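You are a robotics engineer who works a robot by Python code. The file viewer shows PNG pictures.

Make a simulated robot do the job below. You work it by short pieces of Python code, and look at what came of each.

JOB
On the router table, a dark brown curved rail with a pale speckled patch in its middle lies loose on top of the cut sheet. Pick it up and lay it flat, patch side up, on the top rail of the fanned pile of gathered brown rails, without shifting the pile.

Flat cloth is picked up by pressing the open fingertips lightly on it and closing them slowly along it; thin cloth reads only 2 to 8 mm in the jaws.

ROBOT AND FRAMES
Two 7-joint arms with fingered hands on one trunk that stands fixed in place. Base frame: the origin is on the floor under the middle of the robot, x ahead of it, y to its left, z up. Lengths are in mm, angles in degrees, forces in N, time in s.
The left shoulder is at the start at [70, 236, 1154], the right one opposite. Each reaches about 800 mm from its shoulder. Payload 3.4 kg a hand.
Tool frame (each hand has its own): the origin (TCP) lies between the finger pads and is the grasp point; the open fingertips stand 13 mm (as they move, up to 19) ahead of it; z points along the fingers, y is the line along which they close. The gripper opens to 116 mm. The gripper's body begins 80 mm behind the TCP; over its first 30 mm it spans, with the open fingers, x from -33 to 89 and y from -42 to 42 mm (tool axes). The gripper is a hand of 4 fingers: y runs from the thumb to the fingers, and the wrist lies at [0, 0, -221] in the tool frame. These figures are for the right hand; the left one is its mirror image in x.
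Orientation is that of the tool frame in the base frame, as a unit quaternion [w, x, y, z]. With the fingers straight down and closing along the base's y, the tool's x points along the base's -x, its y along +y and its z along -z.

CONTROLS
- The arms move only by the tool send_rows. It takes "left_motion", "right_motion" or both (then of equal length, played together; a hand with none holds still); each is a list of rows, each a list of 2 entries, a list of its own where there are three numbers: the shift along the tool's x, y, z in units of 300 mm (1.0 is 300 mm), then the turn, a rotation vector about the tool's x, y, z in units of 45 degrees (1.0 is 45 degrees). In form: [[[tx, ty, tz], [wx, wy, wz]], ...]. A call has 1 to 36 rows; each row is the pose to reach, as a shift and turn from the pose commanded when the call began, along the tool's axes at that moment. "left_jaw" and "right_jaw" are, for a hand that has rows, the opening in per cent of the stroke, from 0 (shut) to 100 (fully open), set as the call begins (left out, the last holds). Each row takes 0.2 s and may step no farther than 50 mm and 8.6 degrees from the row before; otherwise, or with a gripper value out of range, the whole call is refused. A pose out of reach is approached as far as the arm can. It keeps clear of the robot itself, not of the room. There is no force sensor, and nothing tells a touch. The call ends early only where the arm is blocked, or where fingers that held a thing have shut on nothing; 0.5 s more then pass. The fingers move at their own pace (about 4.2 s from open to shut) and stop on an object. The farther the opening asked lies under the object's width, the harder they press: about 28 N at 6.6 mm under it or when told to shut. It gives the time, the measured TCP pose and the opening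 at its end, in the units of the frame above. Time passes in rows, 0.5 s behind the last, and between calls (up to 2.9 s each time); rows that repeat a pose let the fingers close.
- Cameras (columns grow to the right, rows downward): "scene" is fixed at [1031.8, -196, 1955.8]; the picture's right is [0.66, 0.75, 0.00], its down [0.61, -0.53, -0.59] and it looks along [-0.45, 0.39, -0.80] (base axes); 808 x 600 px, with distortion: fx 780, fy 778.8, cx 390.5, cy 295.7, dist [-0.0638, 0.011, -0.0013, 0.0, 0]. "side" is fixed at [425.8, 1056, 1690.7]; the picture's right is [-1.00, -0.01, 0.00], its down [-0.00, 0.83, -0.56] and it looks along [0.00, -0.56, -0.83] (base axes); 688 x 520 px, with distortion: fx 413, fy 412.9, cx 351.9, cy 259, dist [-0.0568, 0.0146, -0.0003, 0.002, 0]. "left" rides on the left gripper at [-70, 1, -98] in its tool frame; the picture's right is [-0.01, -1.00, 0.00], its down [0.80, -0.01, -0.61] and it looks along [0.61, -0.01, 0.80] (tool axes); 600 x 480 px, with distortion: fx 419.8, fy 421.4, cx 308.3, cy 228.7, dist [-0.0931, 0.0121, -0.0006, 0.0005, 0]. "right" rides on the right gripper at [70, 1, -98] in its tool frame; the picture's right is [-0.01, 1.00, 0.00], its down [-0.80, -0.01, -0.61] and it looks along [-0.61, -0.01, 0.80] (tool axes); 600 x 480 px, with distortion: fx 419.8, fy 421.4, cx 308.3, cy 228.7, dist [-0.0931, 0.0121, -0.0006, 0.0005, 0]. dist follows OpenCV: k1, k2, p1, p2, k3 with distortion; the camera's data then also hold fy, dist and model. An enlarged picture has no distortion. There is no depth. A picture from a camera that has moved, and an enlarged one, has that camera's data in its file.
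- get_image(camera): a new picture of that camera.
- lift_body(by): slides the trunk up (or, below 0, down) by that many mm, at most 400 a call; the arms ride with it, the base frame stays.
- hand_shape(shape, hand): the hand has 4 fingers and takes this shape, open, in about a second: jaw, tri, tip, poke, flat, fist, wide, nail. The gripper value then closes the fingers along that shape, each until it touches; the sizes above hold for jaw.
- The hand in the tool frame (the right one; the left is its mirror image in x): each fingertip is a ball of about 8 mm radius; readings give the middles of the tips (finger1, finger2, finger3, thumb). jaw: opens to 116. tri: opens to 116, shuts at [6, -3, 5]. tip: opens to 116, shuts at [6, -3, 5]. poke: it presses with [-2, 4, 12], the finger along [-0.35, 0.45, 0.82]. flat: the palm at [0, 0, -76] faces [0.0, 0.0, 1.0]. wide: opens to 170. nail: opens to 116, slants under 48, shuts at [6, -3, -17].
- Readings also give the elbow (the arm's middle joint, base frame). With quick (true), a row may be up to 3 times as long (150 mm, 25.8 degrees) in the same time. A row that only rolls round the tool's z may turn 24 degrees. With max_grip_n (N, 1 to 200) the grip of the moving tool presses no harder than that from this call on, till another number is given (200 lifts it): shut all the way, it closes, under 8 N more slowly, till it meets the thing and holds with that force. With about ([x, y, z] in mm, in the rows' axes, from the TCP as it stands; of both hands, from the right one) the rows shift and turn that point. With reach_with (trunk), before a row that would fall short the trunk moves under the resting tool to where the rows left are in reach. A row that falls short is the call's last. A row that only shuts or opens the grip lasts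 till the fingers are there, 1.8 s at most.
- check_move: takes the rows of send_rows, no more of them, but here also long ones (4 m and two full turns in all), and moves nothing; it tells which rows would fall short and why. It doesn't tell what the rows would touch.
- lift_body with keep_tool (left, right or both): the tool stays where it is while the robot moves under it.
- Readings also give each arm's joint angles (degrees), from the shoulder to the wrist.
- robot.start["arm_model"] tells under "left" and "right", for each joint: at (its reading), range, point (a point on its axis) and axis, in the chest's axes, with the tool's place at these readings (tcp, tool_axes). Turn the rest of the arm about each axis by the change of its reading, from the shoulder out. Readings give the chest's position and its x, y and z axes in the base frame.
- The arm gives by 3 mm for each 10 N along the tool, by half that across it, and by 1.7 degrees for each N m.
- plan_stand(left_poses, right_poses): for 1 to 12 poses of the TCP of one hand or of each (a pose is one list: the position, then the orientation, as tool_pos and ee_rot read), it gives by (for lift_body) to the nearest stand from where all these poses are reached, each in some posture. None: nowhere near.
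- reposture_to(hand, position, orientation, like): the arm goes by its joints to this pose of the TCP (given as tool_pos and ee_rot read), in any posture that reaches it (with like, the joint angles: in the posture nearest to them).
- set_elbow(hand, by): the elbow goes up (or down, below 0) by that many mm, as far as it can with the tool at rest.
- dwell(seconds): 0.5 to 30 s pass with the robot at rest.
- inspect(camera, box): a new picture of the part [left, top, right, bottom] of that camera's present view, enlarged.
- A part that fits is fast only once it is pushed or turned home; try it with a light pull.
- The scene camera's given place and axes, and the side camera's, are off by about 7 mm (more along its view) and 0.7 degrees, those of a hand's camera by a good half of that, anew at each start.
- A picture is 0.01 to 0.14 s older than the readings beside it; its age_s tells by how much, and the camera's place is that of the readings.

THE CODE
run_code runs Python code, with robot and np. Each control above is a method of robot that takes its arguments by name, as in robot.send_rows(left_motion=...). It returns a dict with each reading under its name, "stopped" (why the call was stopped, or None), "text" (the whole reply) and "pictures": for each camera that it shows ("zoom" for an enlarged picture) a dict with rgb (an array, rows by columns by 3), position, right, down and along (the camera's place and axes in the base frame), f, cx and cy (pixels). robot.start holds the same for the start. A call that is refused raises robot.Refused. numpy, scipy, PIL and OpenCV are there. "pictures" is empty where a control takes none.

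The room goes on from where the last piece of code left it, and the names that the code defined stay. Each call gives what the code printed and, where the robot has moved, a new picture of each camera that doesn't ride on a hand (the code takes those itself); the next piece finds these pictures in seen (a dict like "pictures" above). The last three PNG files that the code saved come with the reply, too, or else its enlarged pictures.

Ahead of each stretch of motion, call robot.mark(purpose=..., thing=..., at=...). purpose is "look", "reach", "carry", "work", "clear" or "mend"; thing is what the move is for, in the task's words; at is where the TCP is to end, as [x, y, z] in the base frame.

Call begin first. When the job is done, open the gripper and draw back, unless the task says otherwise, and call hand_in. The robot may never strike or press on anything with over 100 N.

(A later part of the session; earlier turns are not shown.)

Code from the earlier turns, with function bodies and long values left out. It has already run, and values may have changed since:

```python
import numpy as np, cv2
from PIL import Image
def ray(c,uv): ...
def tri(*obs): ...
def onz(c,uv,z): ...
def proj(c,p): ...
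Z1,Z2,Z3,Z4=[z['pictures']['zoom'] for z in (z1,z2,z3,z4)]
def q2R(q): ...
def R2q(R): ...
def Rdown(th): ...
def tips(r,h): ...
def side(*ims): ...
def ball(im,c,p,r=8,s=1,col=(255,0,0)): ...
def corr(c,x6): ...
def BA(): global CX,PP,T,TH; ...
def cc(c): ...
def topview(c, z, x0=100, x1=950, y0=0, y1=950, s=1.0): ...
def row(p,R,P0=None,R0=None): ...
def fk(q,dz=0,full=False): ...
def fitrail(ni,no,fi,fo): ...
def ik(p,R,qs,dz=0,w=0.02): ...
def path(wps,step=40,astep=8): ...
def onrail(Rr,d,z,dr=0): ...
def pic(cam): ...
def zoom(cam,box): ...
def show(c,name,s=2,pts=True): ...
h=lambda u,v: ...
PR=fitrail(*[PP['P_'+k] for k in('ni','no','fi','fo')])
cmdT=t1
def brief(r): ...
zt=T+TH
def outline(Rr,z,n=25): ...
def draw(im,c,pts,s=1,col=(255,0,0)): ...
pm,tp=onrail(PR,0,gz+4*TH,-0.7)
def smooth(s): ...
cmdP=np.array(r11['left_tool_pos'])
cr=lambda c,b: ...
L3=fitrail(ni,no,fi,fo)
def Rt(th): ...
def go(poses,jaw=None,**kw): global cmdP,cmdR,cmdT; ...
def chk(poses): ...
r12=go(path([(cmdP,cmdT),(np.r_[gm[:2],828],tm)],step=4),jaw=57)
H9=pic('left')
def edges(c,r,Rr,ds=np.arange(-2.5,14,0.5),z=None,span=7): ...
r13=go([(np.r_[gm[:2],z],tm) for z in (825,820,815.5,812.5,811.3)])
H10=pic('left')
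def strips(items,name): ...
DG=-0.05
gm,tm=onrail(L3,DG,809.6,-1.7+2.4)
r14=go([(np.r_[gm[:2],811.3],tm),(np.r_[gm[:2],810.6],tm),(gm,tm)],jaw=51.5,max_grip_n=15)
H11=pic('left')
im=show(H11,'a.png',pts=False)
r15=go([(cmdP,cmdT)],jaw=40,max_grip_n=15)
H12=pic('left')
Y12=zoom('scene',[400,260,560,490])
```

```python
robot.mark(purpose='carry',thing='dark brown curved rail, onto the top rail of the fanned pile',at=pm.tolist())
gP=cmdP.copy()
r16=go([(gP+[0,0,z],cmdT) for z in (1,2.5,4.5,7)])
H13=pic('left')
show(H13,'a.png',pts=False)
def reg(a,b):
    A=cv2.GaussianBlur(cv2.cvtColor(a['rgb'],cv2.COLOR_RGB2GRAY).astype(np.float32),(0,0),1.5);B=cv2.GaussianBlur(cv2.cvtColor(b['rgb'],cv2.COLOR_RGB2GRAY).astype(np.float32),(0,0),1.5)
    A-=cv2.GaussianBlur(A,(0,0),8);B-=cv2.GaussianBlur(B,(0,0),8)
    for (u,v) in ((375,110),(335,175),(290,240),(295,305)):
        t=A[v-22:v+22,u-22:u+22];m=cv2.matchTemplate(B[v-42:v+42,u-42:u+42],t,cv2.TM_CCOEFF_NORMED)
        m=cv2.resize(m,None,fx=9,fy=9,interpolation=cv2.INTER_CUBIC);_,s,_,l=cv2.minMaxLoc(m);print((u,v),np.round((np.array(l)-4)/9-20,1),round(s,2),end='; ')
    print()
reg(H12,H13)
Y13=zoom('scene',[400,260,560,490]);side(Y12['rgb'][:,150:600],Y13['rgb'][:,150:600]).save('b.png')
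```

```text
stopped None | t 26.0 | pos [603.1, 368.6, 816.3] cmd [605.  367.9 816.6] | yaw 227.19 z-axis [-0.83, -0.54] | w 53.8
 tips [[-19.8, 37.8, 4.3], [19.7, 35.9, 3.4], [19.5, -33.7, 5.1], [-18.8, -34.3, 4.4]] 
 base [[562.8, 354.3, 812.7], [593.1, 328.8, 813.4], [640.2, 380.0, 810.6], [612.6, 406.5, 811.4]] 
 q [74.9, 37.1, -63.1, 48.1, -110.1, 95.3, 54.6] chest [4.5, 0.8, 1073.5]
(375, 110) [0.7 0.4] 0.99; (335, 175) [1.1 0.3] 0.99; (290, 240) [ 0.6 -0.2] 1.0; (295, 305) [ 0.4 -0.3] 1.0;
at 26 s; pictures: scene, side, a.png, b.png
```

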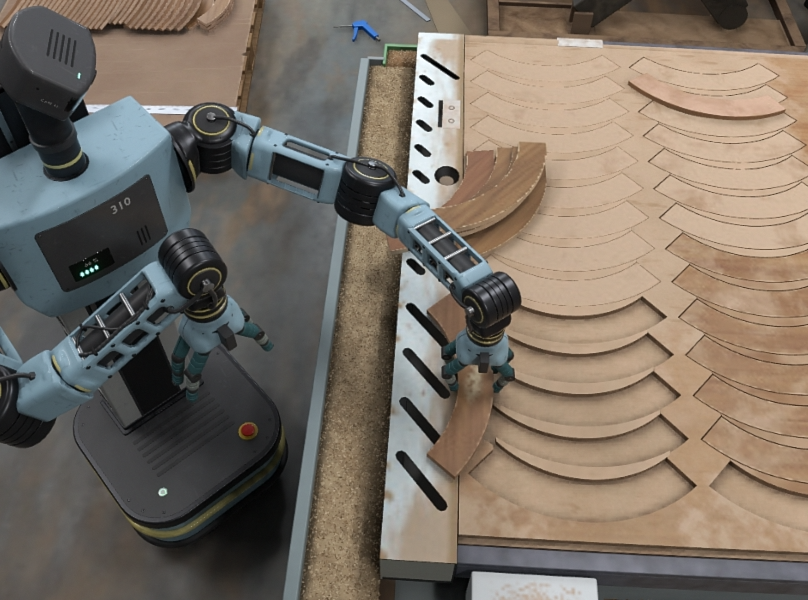

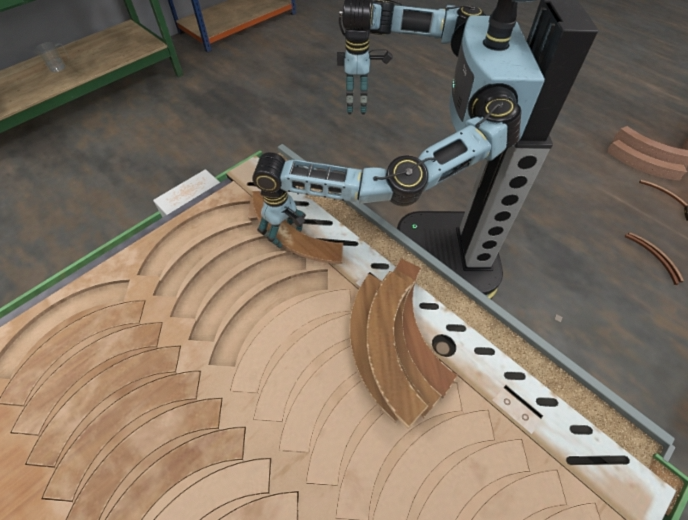

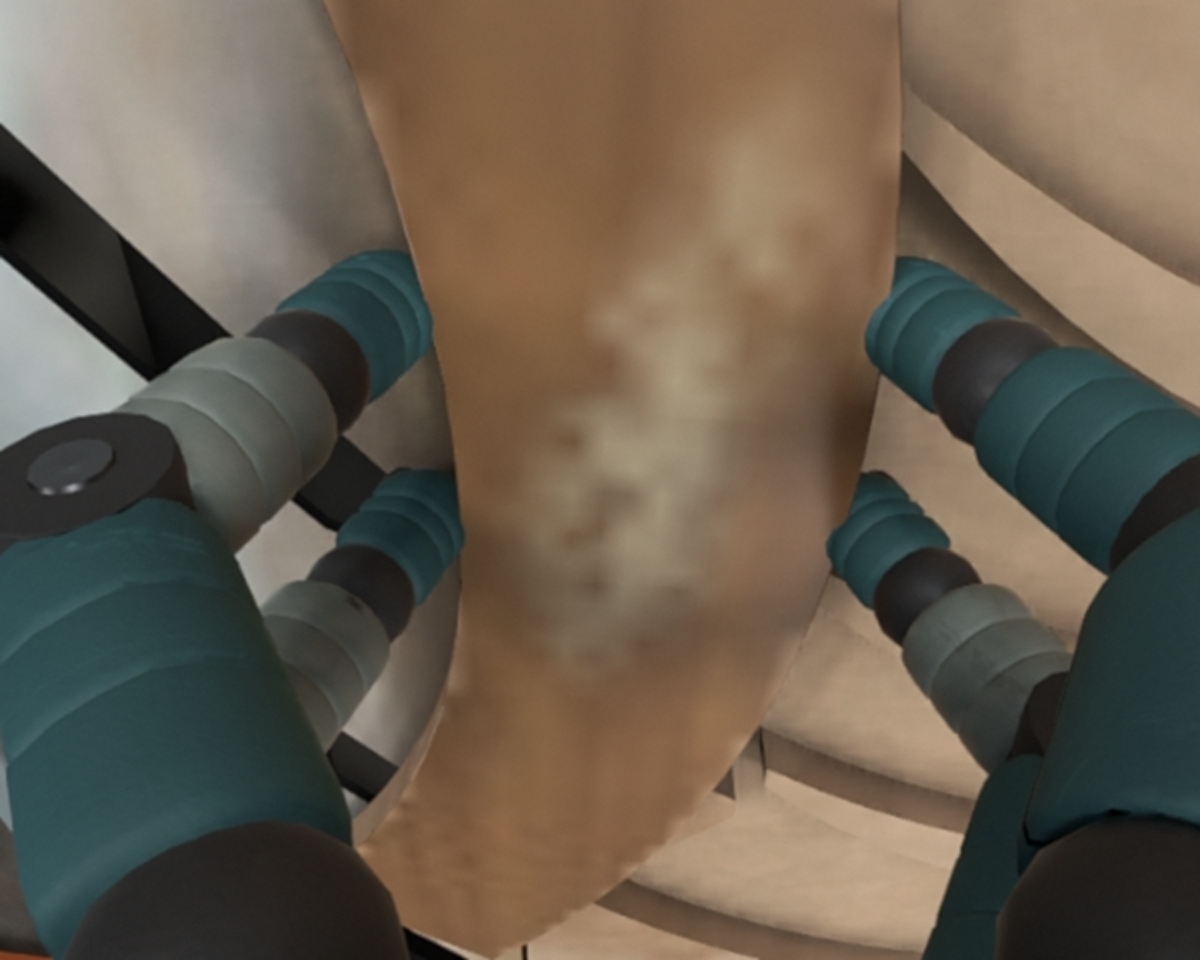

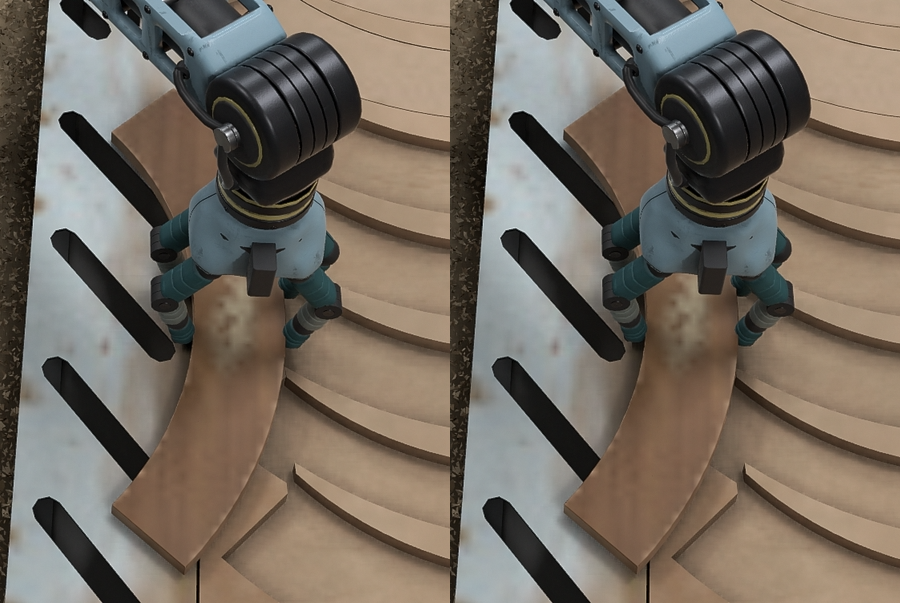

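```python
r17=go([(gP+[0,0,z],cmdT) for z in (10,16,24,32,39,44)])
H14=pic('left');reg(H13,H14)
show(H14,'a.png',pts=False)
Y14=zoom('scene',[400,255,560,485]);Y15=zoom('side',[230,165,370,275]);side(Y14['rgb'],Y15['rgb']).save('b.png')
```

```text
stopped None | t 27.5 | pos [604.0, 368.6, 852.5] cmd [605.  367.9 853.6] | yaw 227.19 z-axis [-0.83, -0.54] | w 53.8
 tips [[-19.8, 37.8, 4.3], [19.7, 35.9, 3.4], [19.5, -33.7, 5.1], [-18.8, -34.3, 4.4]] 
 base [[563.7, 354.3, 848.9], [594.0, 328.8, 849.6], [641.1, 380.0, 846.8], [613.5, 406.5, 847.6]] 
 q [78.8, 37.0, -62.8, 48.0, -109.9, 99.3, 54.4] chest [4.5, 0.8, 1073.5]
(375, 110) [ 0.2 -0.2] 0.99; (335, 175) [-0.4  0.2] 0.99; (290, 240) [0.1 0.3] 1.0; (295, 305) [ 0.1 -0.2] 1.0;
at 28 s; pictures: scene, side, a.png, b.png
```

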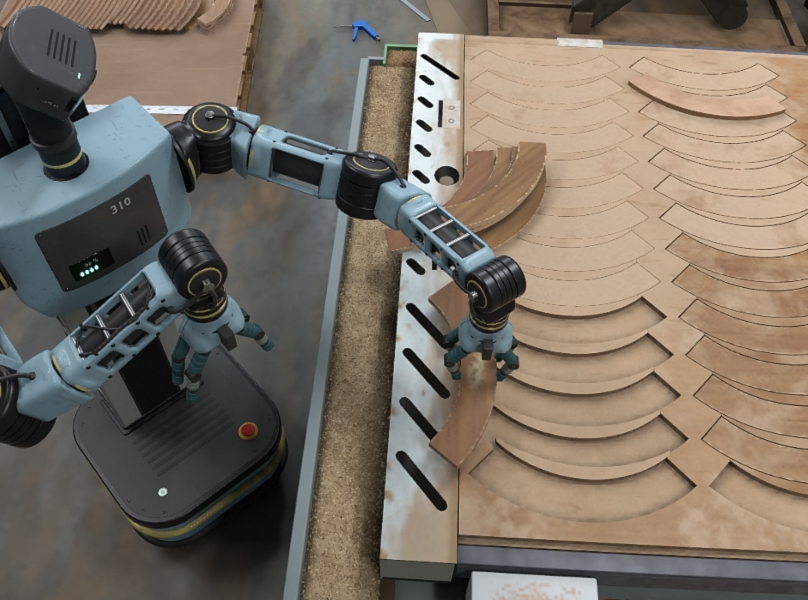

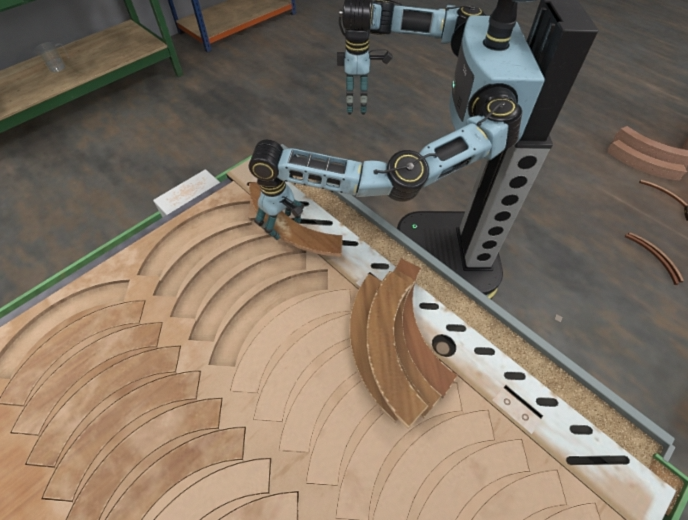

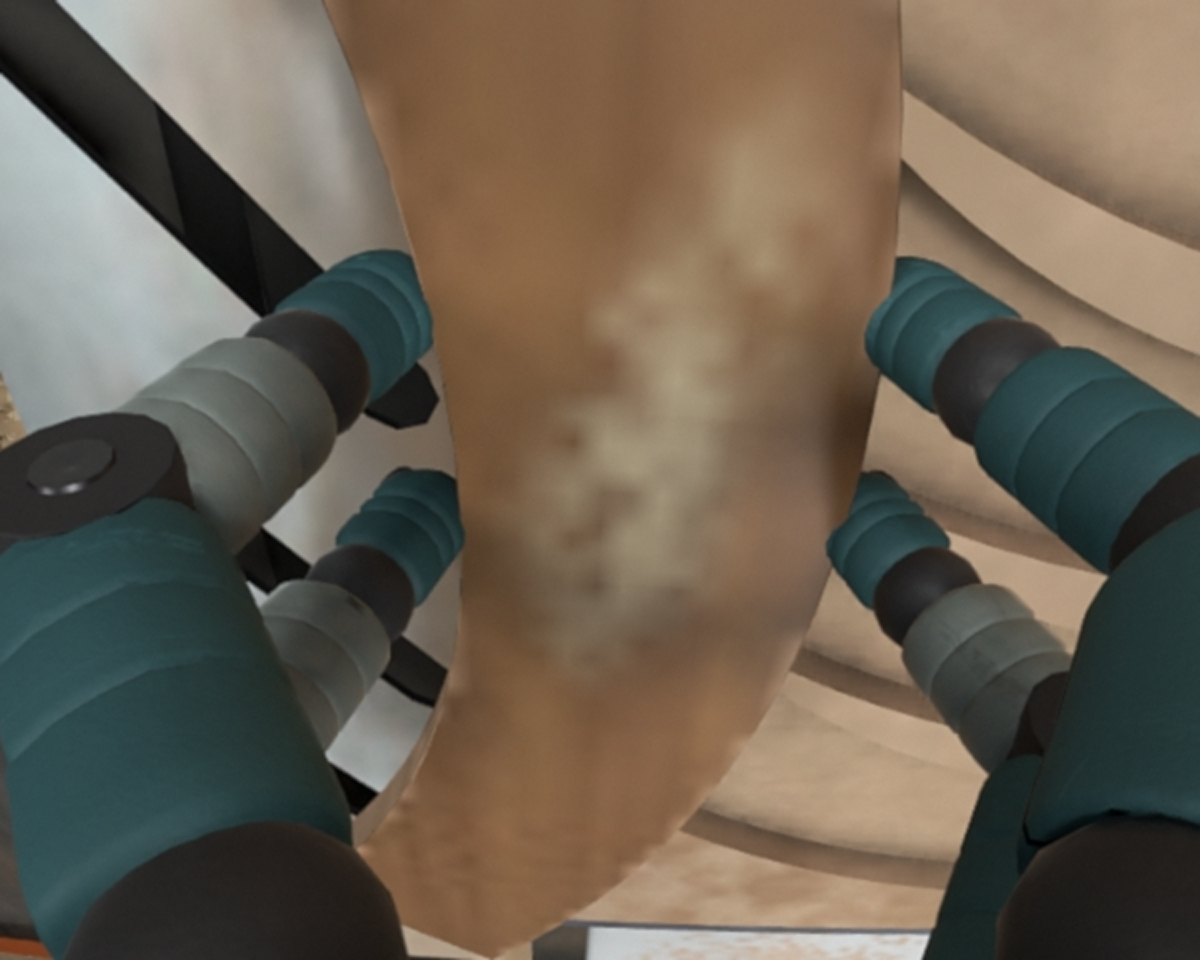

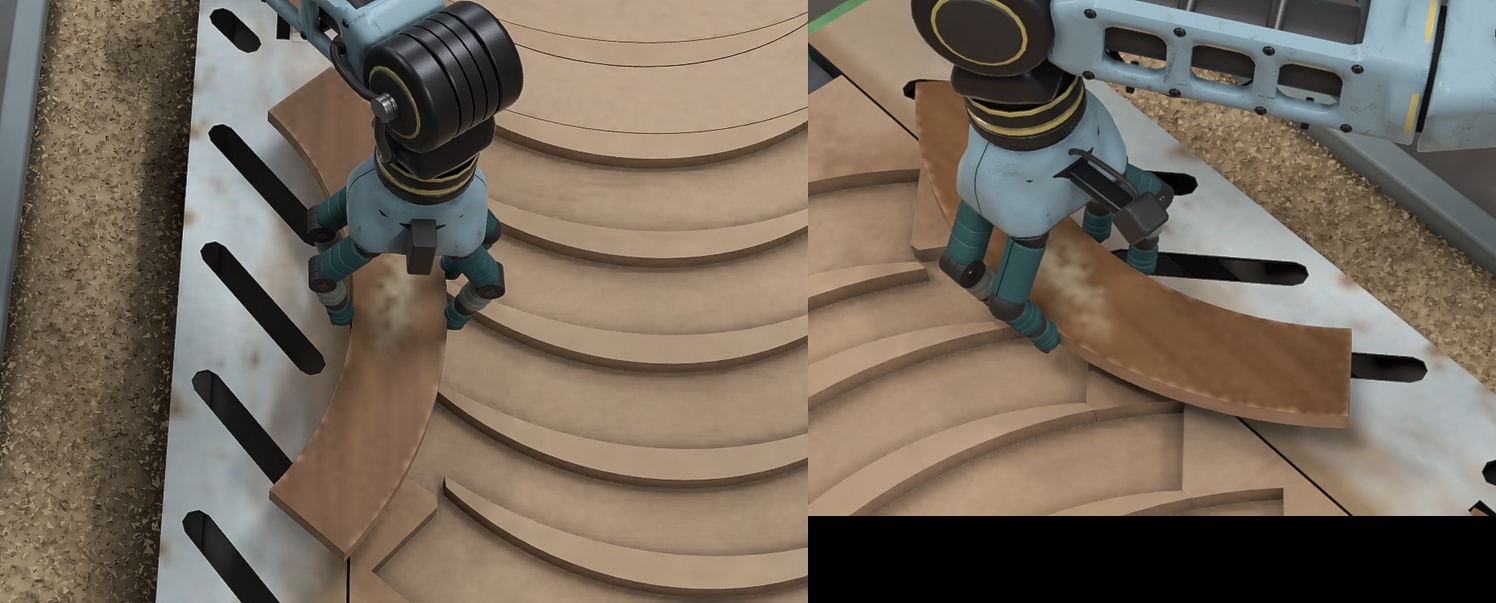

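```python
a1=tri((cc(Y14),(268,111)),(cc(Y15),(1352-808,329)));a2=tri((cc(Y14),(346,553)),(cc(Y15),(915-808,81)),(cc(H14),h(490,959)));print(a1,a2)
zh=(a1[0][2]+a2[0][2])/2
L4=fitrail(a1[0],onz(cc(Y15),(1349-808,417),a1[0][2]),onz(cc(Y14),(269,492),a2[0][2]),a2[0]);print(L4,zh)
def Rz2(d): d=np.radians(d);return np.array([[np.cos(d),-np.sin(d)],[np.sin(d),np.cos(d)]])
def cen(Rr): return Rr['C']+Rz2(Rr['ang'])@[Rr['rm']*np.cos(np.radians(Rr['half'])),0]
dth=PR['ang']-L4['ang']
pxy=cen(PR)+Rz2(dth)@(np.array([604.3,368.4])-cen(L4));tp=cmdT+dth;print(pxy,tp)
a=cmdP.copy();carry=[];N=22
for k in range(1,N+1):
    s=smooth((k-0.5)/(N-0.5));z=np.interp(k,[0,1,2,3,4,5,6,18,22],[a[2],857,864,872,880,885,887,887,880])
    carry.append((np.r_[a[:2]+(pxy-a[:2])*s,z],cmdT+dth*s))
print([round(float(np.linalg.norm(q[0]-p[0])),1) for p,q in zip(carry[:-1],carry[1:])])
c=robot.check_move(left_motion=[row(p,Rt(t)) for p,t in carry+[(np.r_[pxy,859],tp)]])['text'];print(c)
assert c.startswith('every row')
robot.mark(purpose='carry',thing='dark brown curved rail, onto the top rail of the fanned pile',at=[float(pxy[0]),float(pxy[1]),859.])
r18=go(carry)
H15=pic('left');reg(H13,H15)
im=show(H15,'a.png');draw(im,H15,outline(PR,T+4*TH),2);Image.fromarray(im).save('a.png')
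Y16=zoom('scene',[370,110,570,290]);Y17=zoom('side',[320,250,480,440]);side(Y16['rgb'],Y17['rgb']).save('b.png')
```

```text
(array([445.3, 402.3, 851.3]), [0.2, 0.2]) (array([713.1, 215.2, 851.3]), [0.5, 0.6, 0.6])
{'C': array([440.4, 187.1]), 'ang': np.float64(47.30461110400611), 'half': np.float64(41.508739723315294), 'rm': np.float64(244.8097742941755), 'w': np.float64(58.93505084141949), 'mid': array([606.4, 367.1])} 851.2636875451165
[355.9 694.3] 182.74160690474008
[8.6, 12.5, 15.9, 18.0, 20.5, 23.0, 25.1, 26.8, 27.9, 28.5, 28.6, 28.2, 27.4, 26.0, 24.1, 21.8, 18.9, 15.7, 11.9, 7.6, 3.1]
every row is in reach
left fingertips at the last pose, as now bent (base frame): [[316.0, 712.0, 856.0], [319.0, 674.0, 856.0], [389.0, 677.0, 854.0], [387.0, 715.0, 855.0]]
stopped None | t 32.4 | pos [355.9, 693.3, 881.2] cmd [355.9 694.3 880. ] | yaw 182.92 z-axis [-1.37, -0.12] | w 53.8
 tips [[-19.8, 37.8, 4.3], [19.7, 35.9, 3.4], [19.5, -33.7, 5.1], [-18.8, -34.3, 4.4]] 
 base [[317.0, 711.1, 877.8], [321.0, 671.8, 878.7], [390.4, 675.5, 875.3], [389.1, 713.8, 876.0]] 
 q [68.2, 85.3, -57.8, 53.8, -98.2, 98.4, -29.8] chest [3.7, 3.4, 1073.1]
(375, 110) [0.4 0.2] 0.97; (335, 175) [ 0.2 -0.2] 0.95; (290, 240) [ 0.8 -0.4] 0.97; (295, 305) [ 0.6 -0.9] 0.88; 
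L_no 1137.1 830.7; L_ni 1072.9 899.4; s1 1012.7 870.0; s2 1080.5 927.4; P_ni 343.5 774.4; P_no 505.7 850.6; B_ni 301.6 786.2; B_no 442.1 837.7; C_no 664.5 788.0; led 431.8 641.8;
at 32 s; pictures: scene, side, a.png, b.png
```

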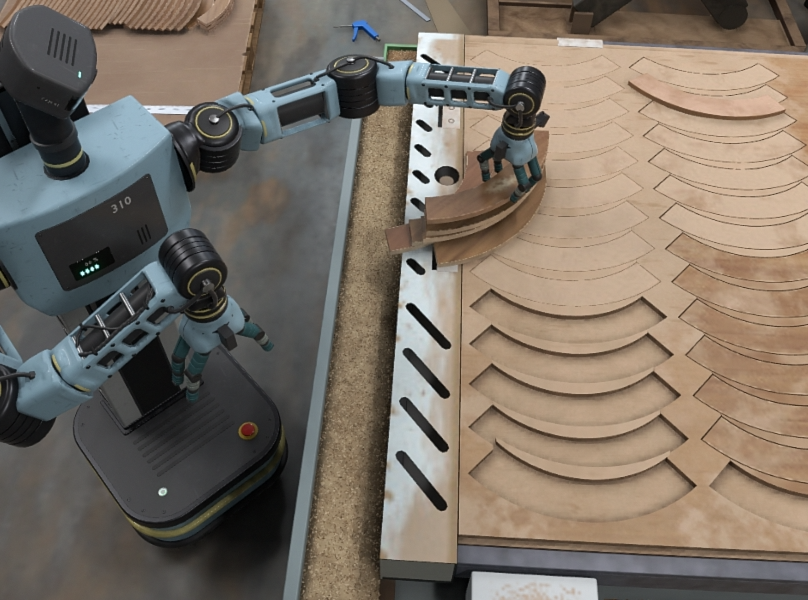

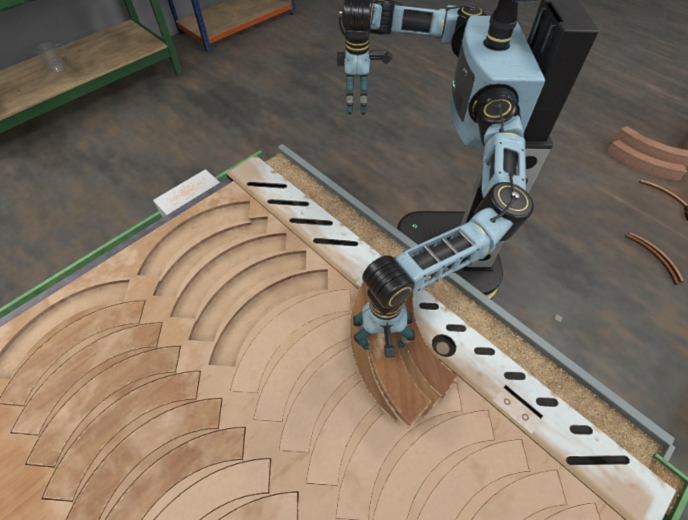

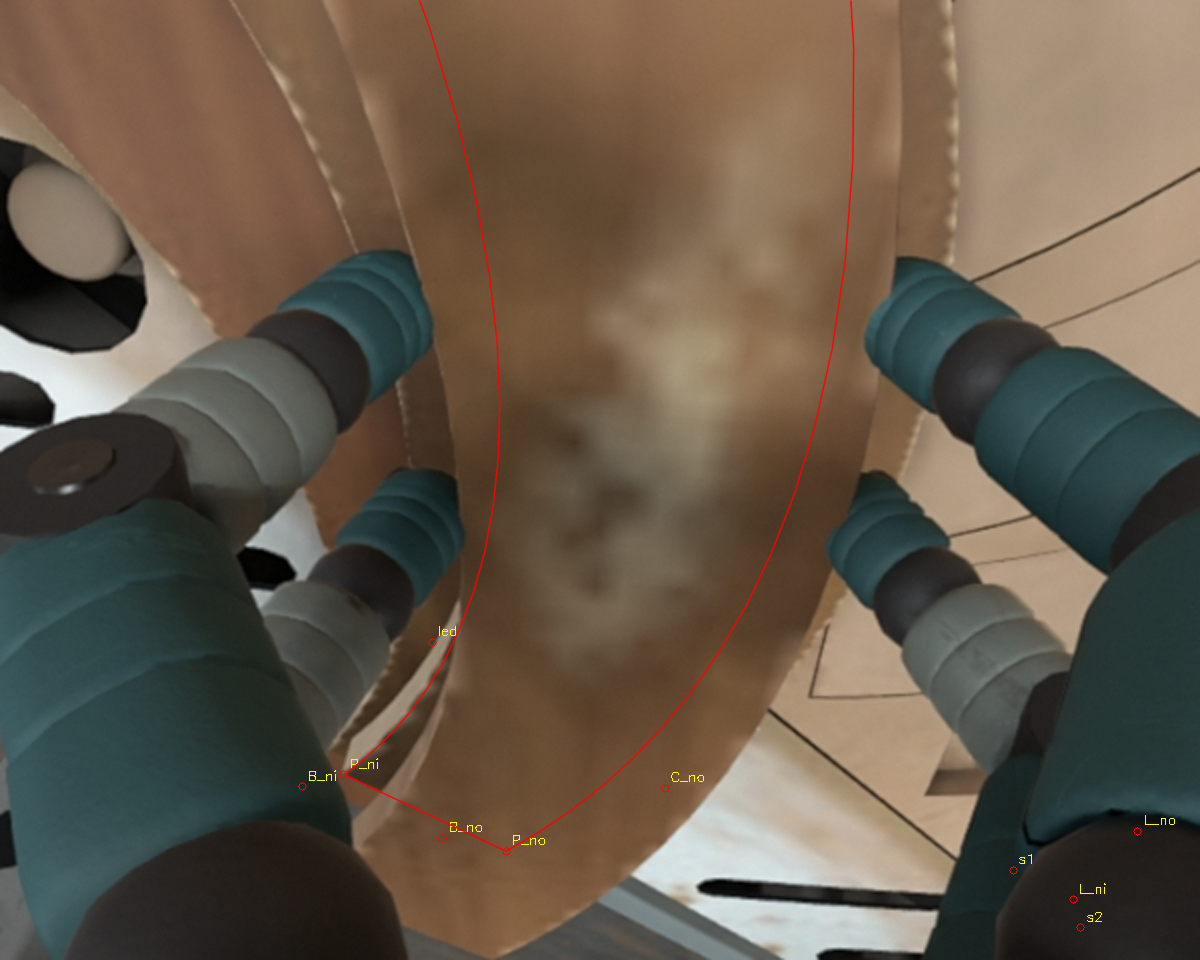

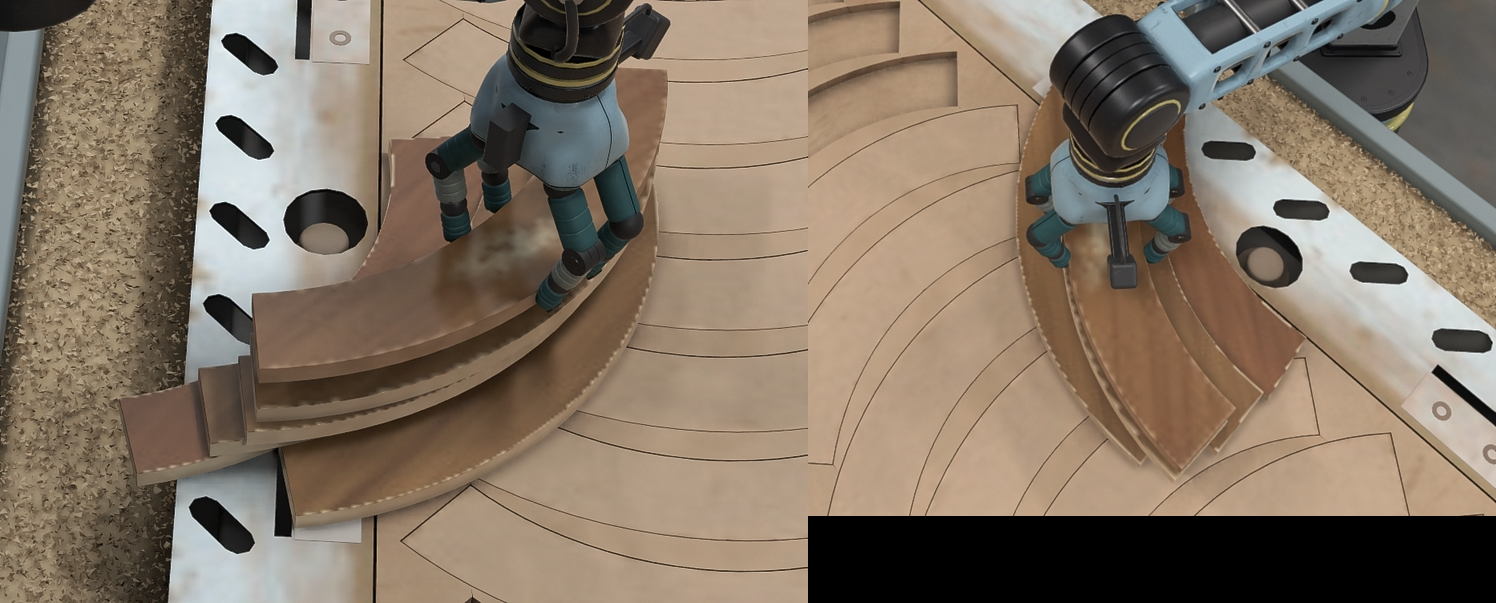

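```python
Y18=zoom('side',[375,365,465,435]);Y19=zoom('scene',[405,185,465,245]);Y20=zoom('scene',[515,115,575,165])
print(tri((cc(Y16),(667,70)),(cc(Y17),(374,466))), tri((cc(Y16),(259,369)),(cc(H15),h(492,959))))
for z in (879,880):
    q=[onz(cc(Y16),(253,294),z),onz(cc(Y16),(259,369),z),onz(cc(Y17),(427,405),z),onz(cc(Y16),(667,70),z),onz(cc(Y17),(374,466),z)]
    print(z,[(p-PP[n]).round(1).tolist() for p,n in zip(q,('P_ni','P_no','P_fi','P_fo','P_fo'))])
side(Y18['rgb']).save('a.png');side(Y19['rgb'],Y20['rgb']).save('b.png')
```

```text
(array([308. , 869.8, 880.7]), [0.6, 0.6]) (array([325.5, 509.1, 879.8]), [0.2, 0.2])
879 [[-0.4, 0.6, 32.7], [-1.0, 1.1, 32.6], [-0.8, -2.1, 32.7], [-0.7, -0.2, 32.7], [-1.1, -2.6, 32.7]]
880 [[0.3, -0.1, 33.7], [-0.3, 0.5, 33.6], [-0.6, -1.8, 33.7], [-0.0, -1.2, 33.7], [-0.9, -2.4, 33.7]]
at 32 s; pictures: a.png, b.png
```

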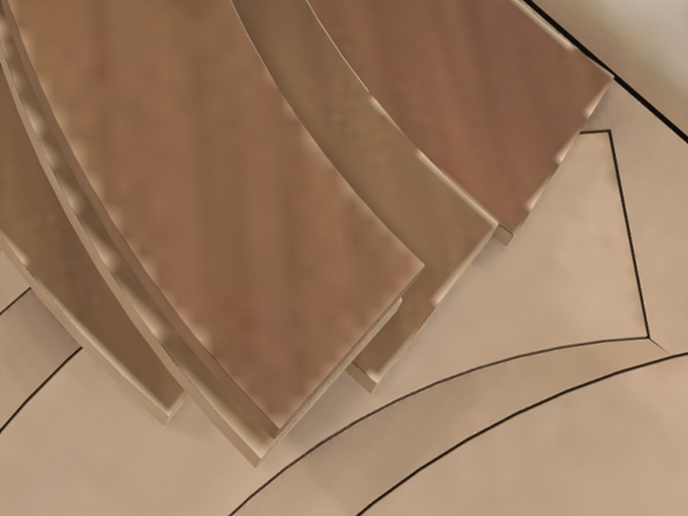

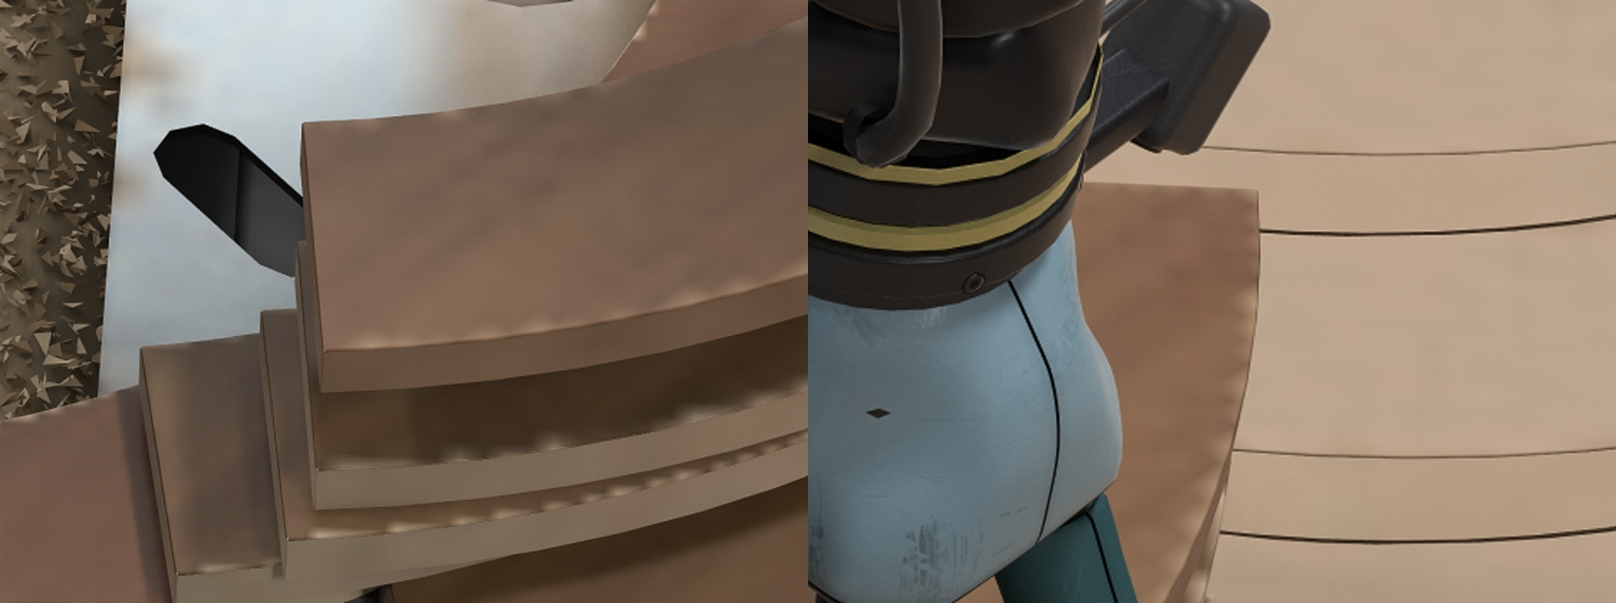

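```python
fxy=cmdP[:2]+[1.2,0.7]
r19=go([(np.r_[fxy,z],cmdT) for z in (877,872,867,863,860.5,859,858)])
H16=pic('left');reg(H15,H16);show(H16,'a.png',pts=False)
Y21=zoom('side',[375,365,465,435]);Y22=zoom('scene',[405,185,465,245]);Y23=zoom('scene',[470,160,560,230])
side(Y21['rgb']).save('b.png');side(Y22['rgb'],Y23['rgb']).save('c.png')
```

```text
stopped None | t 33.9 | pos [354.9, 697.2, 860.2] cmd [357.1 695.  858. ] | yaw 182.92 z-axis [-1.37, -0.12] | w 53.8
 tips [[-19.8, 37.8, 4.3], [19.7, 35.9, 3.4], [19.5, -33.7, 5.1], [-18.8, -34.3, 4.4]] 
 base [[316.0, 715.0, 856.8], [320.0, 675.7, 857.7], [389.4, 679.4, 854.3], [388.1, 717.7, 855.0]] 
 q [65.0, 85.5, -59.3, 53.8, -95.6, 94.6, -29.7] chest [3.5, 3.0, 1073.2]
(375, 110) [ 0.3 -0.4] 0.99; (335, 175) [0.2 0.3] 0.99; (290, 240) [0.2 0.3] 1.0; (295, 305) [0.2 0.3] 1.0;
at 34 s; pictures: scene, side, a.png, b.png, c.png
```

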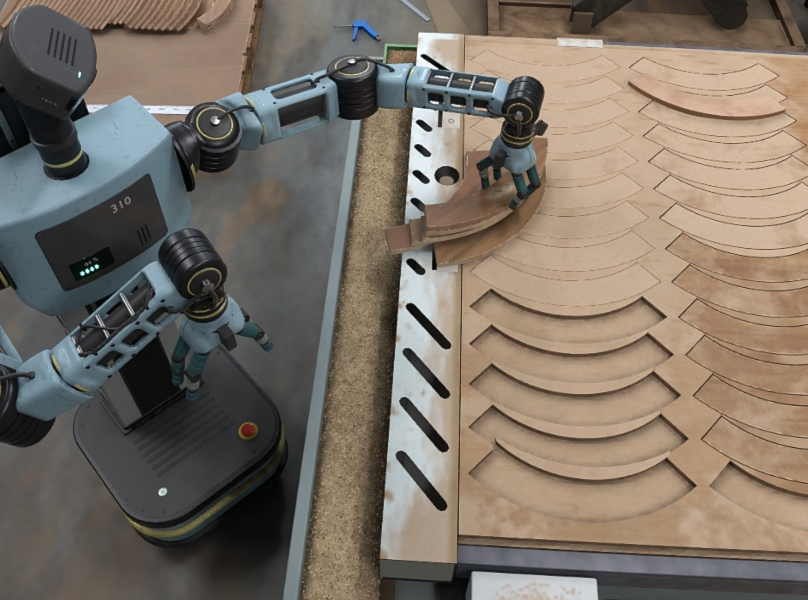

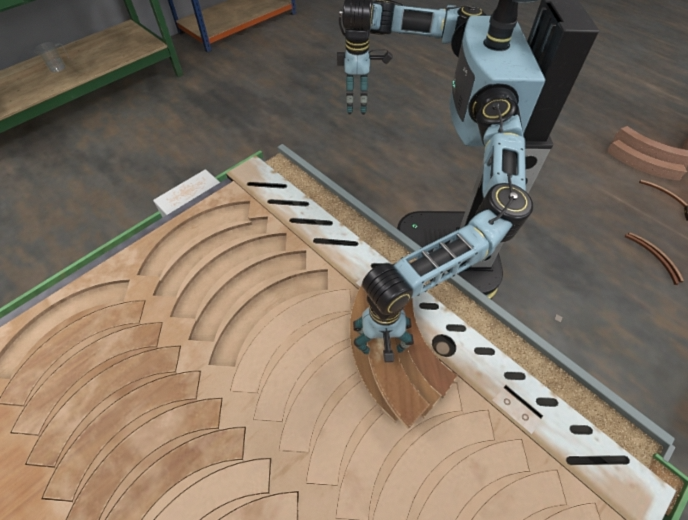

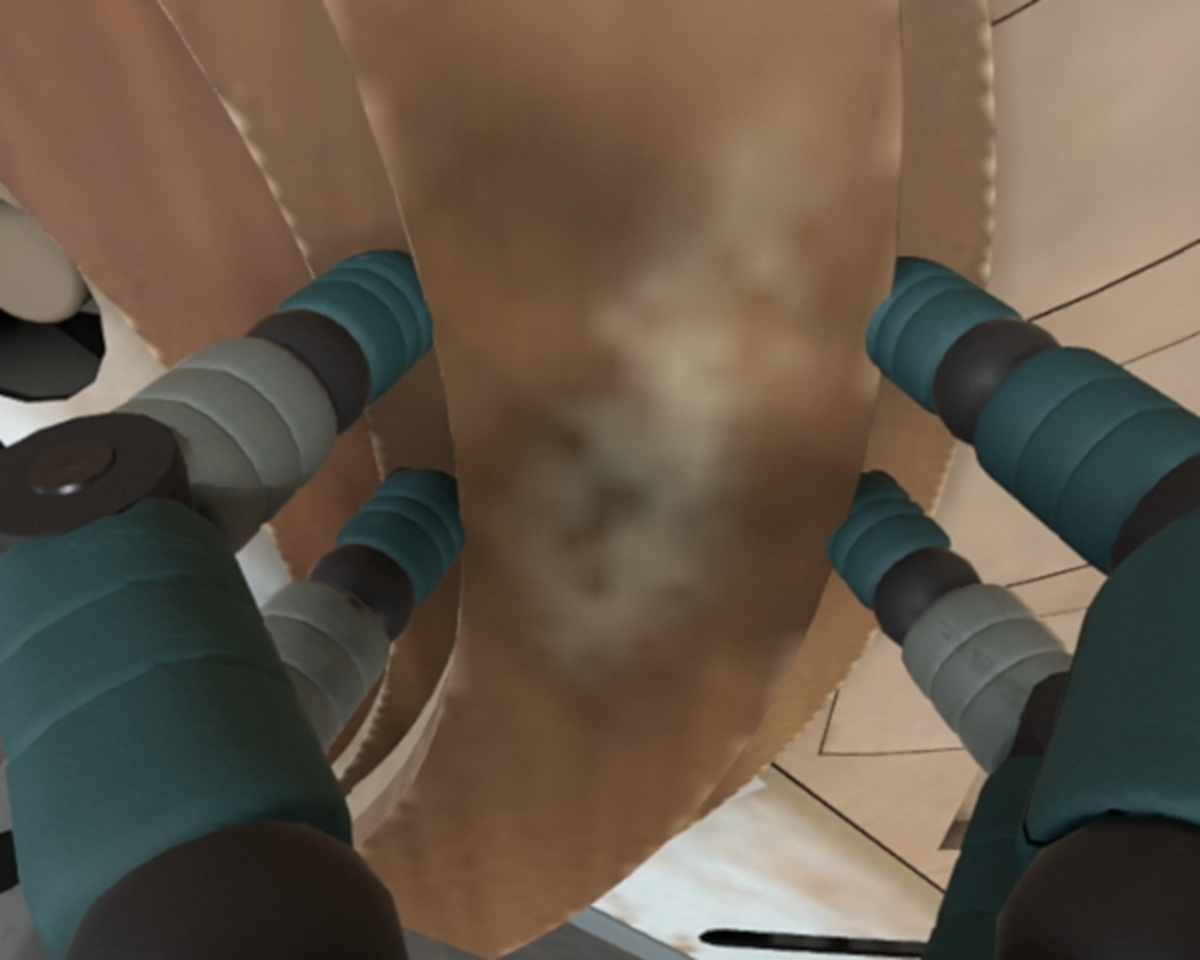

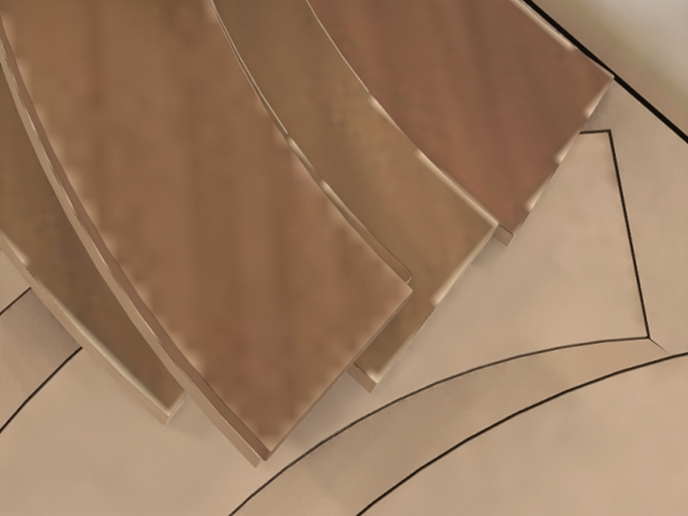

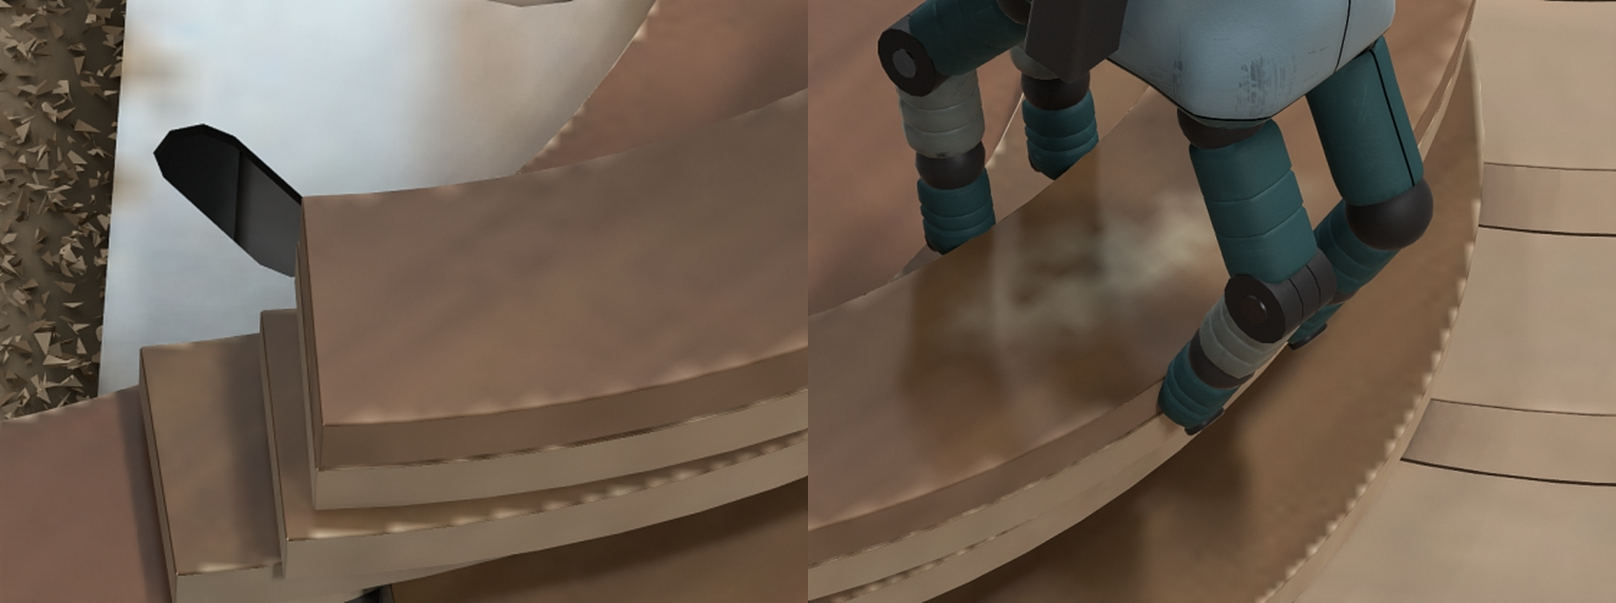

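```python
a=cmdP.copy();end=a+[-25,-45,110]
robot.mark(purpose='clear',thing='dark brown curved rail on the pile',at=end.tolist())
r20=go([(cmdP,cmdT)],jaw=75)
up=[(a+d,cmdT) for d in ([0,0,6],[0,0,20],[-2,-4,42],[-9,-16,68],[-18,-32,93],[-25,-45,110])]
c=robot.check_move(left_motion=[row(p,Rt(t)) for p,t in up])['text'];print(c)
assert r20['left_width']>78 and c.startswith('every row')
r21=go(up,jaw=100)
F1=zoom('scene',[370,110,570,290]);F2=zoom('side',[320,250,480,440])
side(Z2['rgb'],F1['rgb']).save('a.png');side(Z3['rgb'],F2['rgb']).save('b.png')
side(zoom('scene',[405,185,465,245])['rgb'],zoom('side',[375,365,465,435])['rgb']).save('c.png')
```

```text
stopped None | t 35.1 | pos [354.7, 695.2, 858.5] cmd [357.1 695.  858. ] | yaw 182.92 z-axis [-1.37, -0.12] | w 86.6
 tips [[-18.3, 52.1, 4.4], [18.8, 51.7, 3.7], [18.8, -52.0, 4.6], [-18.6, -51.9, 3.6]] 
 base [[301.6, 710.8, 855.3], [303.9, 673.8, 856.1], [407.5, 679.1, 852.7], [405.5, 716.4, 853.6]] 
 q [64.8, 85.6, -59.4, 53.9, -95.4, 94.4, -29.6] chest [3.4, 3.0, 1073.1]
every row is in reach
left fingertips at the last pose, as now bent (base frame): [[278.0, 667.0, 965.0], [279.0, 629.0, 966.0], [383.0, 634.0, 963.0], [381.0, 672.0, 964.0]]
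stopped None | t 36.9 | pos [331.0, 648.3, 966.9] cmd [332.1 650.  968. ] | yaw 182.92 z-axis [-1.38, 0.05] | w 114.6
 tips [[-19.3, 66.2, 5.0], [19.0, 65.7, 3.7], [19.3, -65.9, 4.5], [-18.7, -65.3, 3.7]] 
 base [[263.8, 664.2, 963.5], [266.3, 626.0, 964.7], [397.7, 632.4, 960.8], [395.2, 670.3, 961.7]] 
 q [72.9, 93.4, -51.6, 71.4, -96.7, 111.6, -20.2] chest [3.4, 3.0, 1073.1]
at 37 s; pictures: scene, side, a.png, b.png, c.png
```

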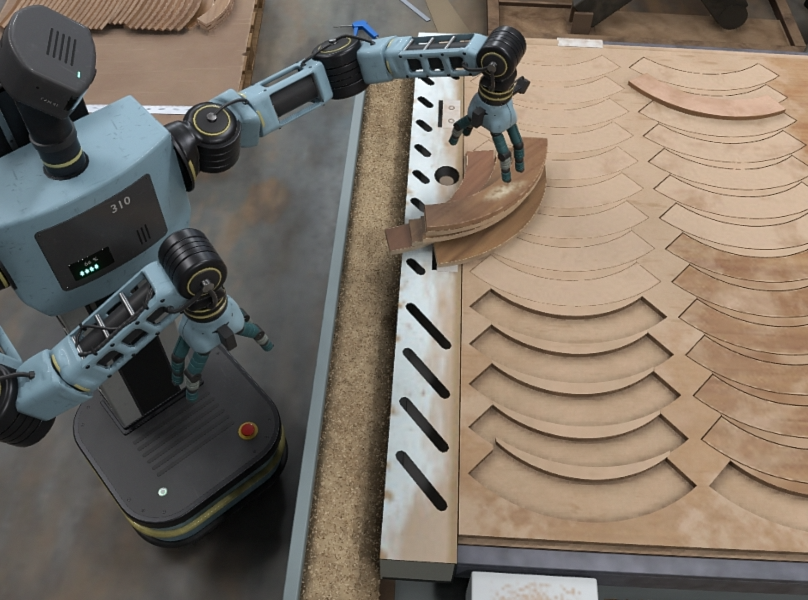

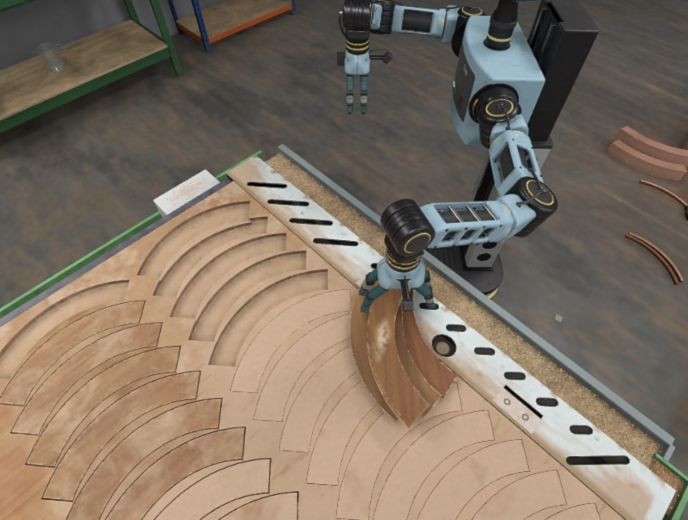

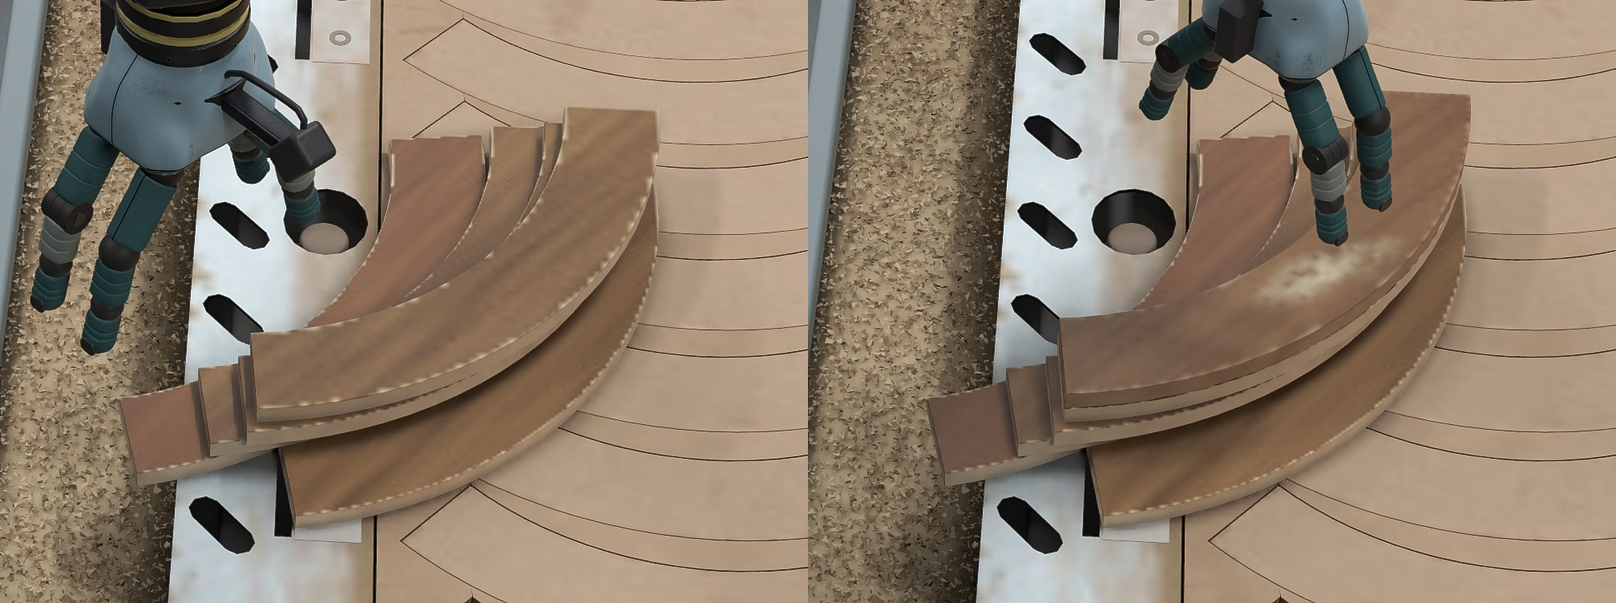

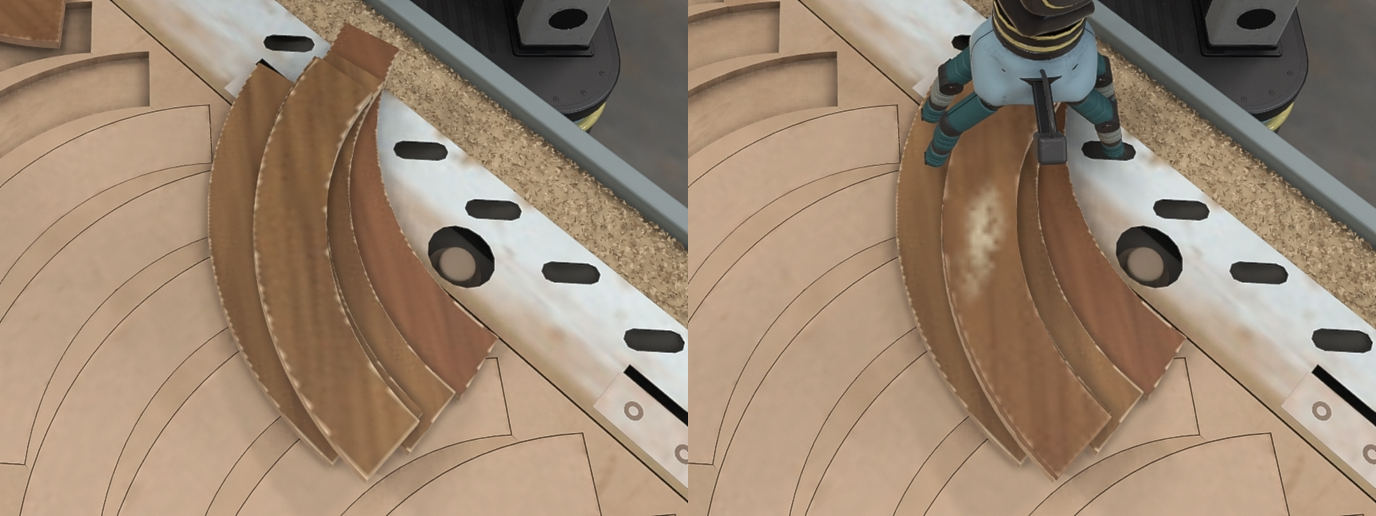

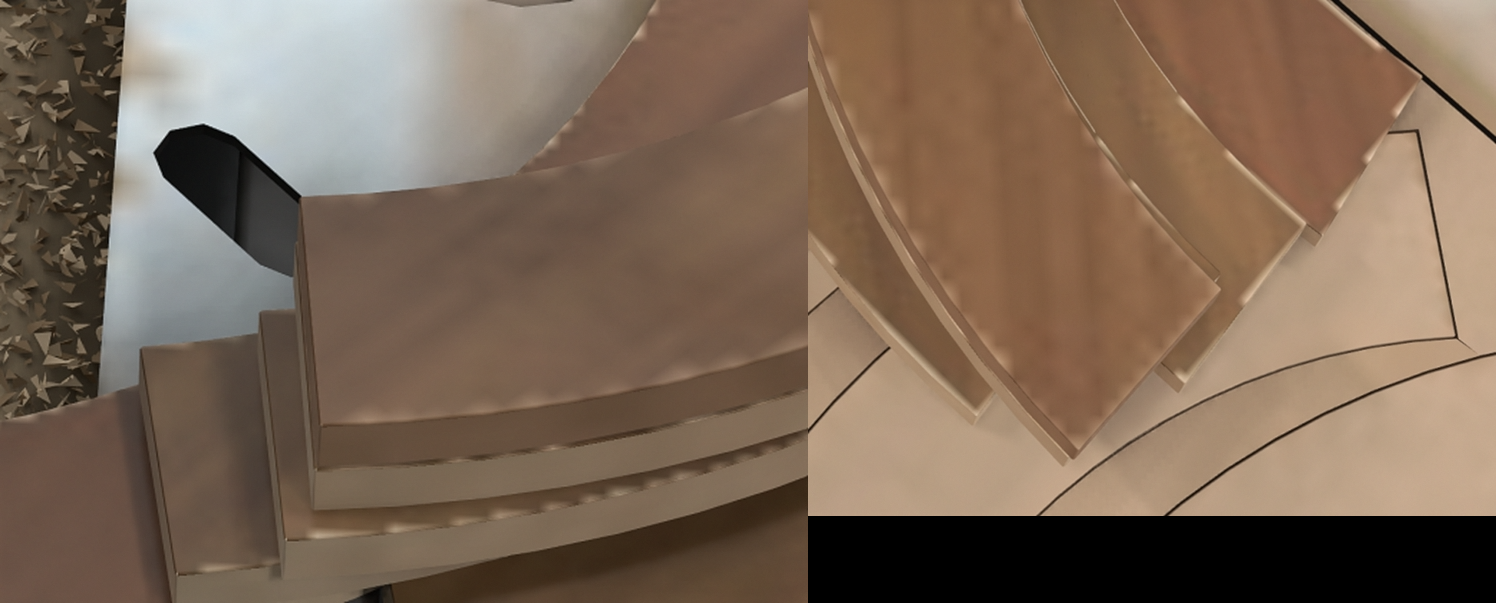

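Request:
hand_in()

```text
Handed in.
```

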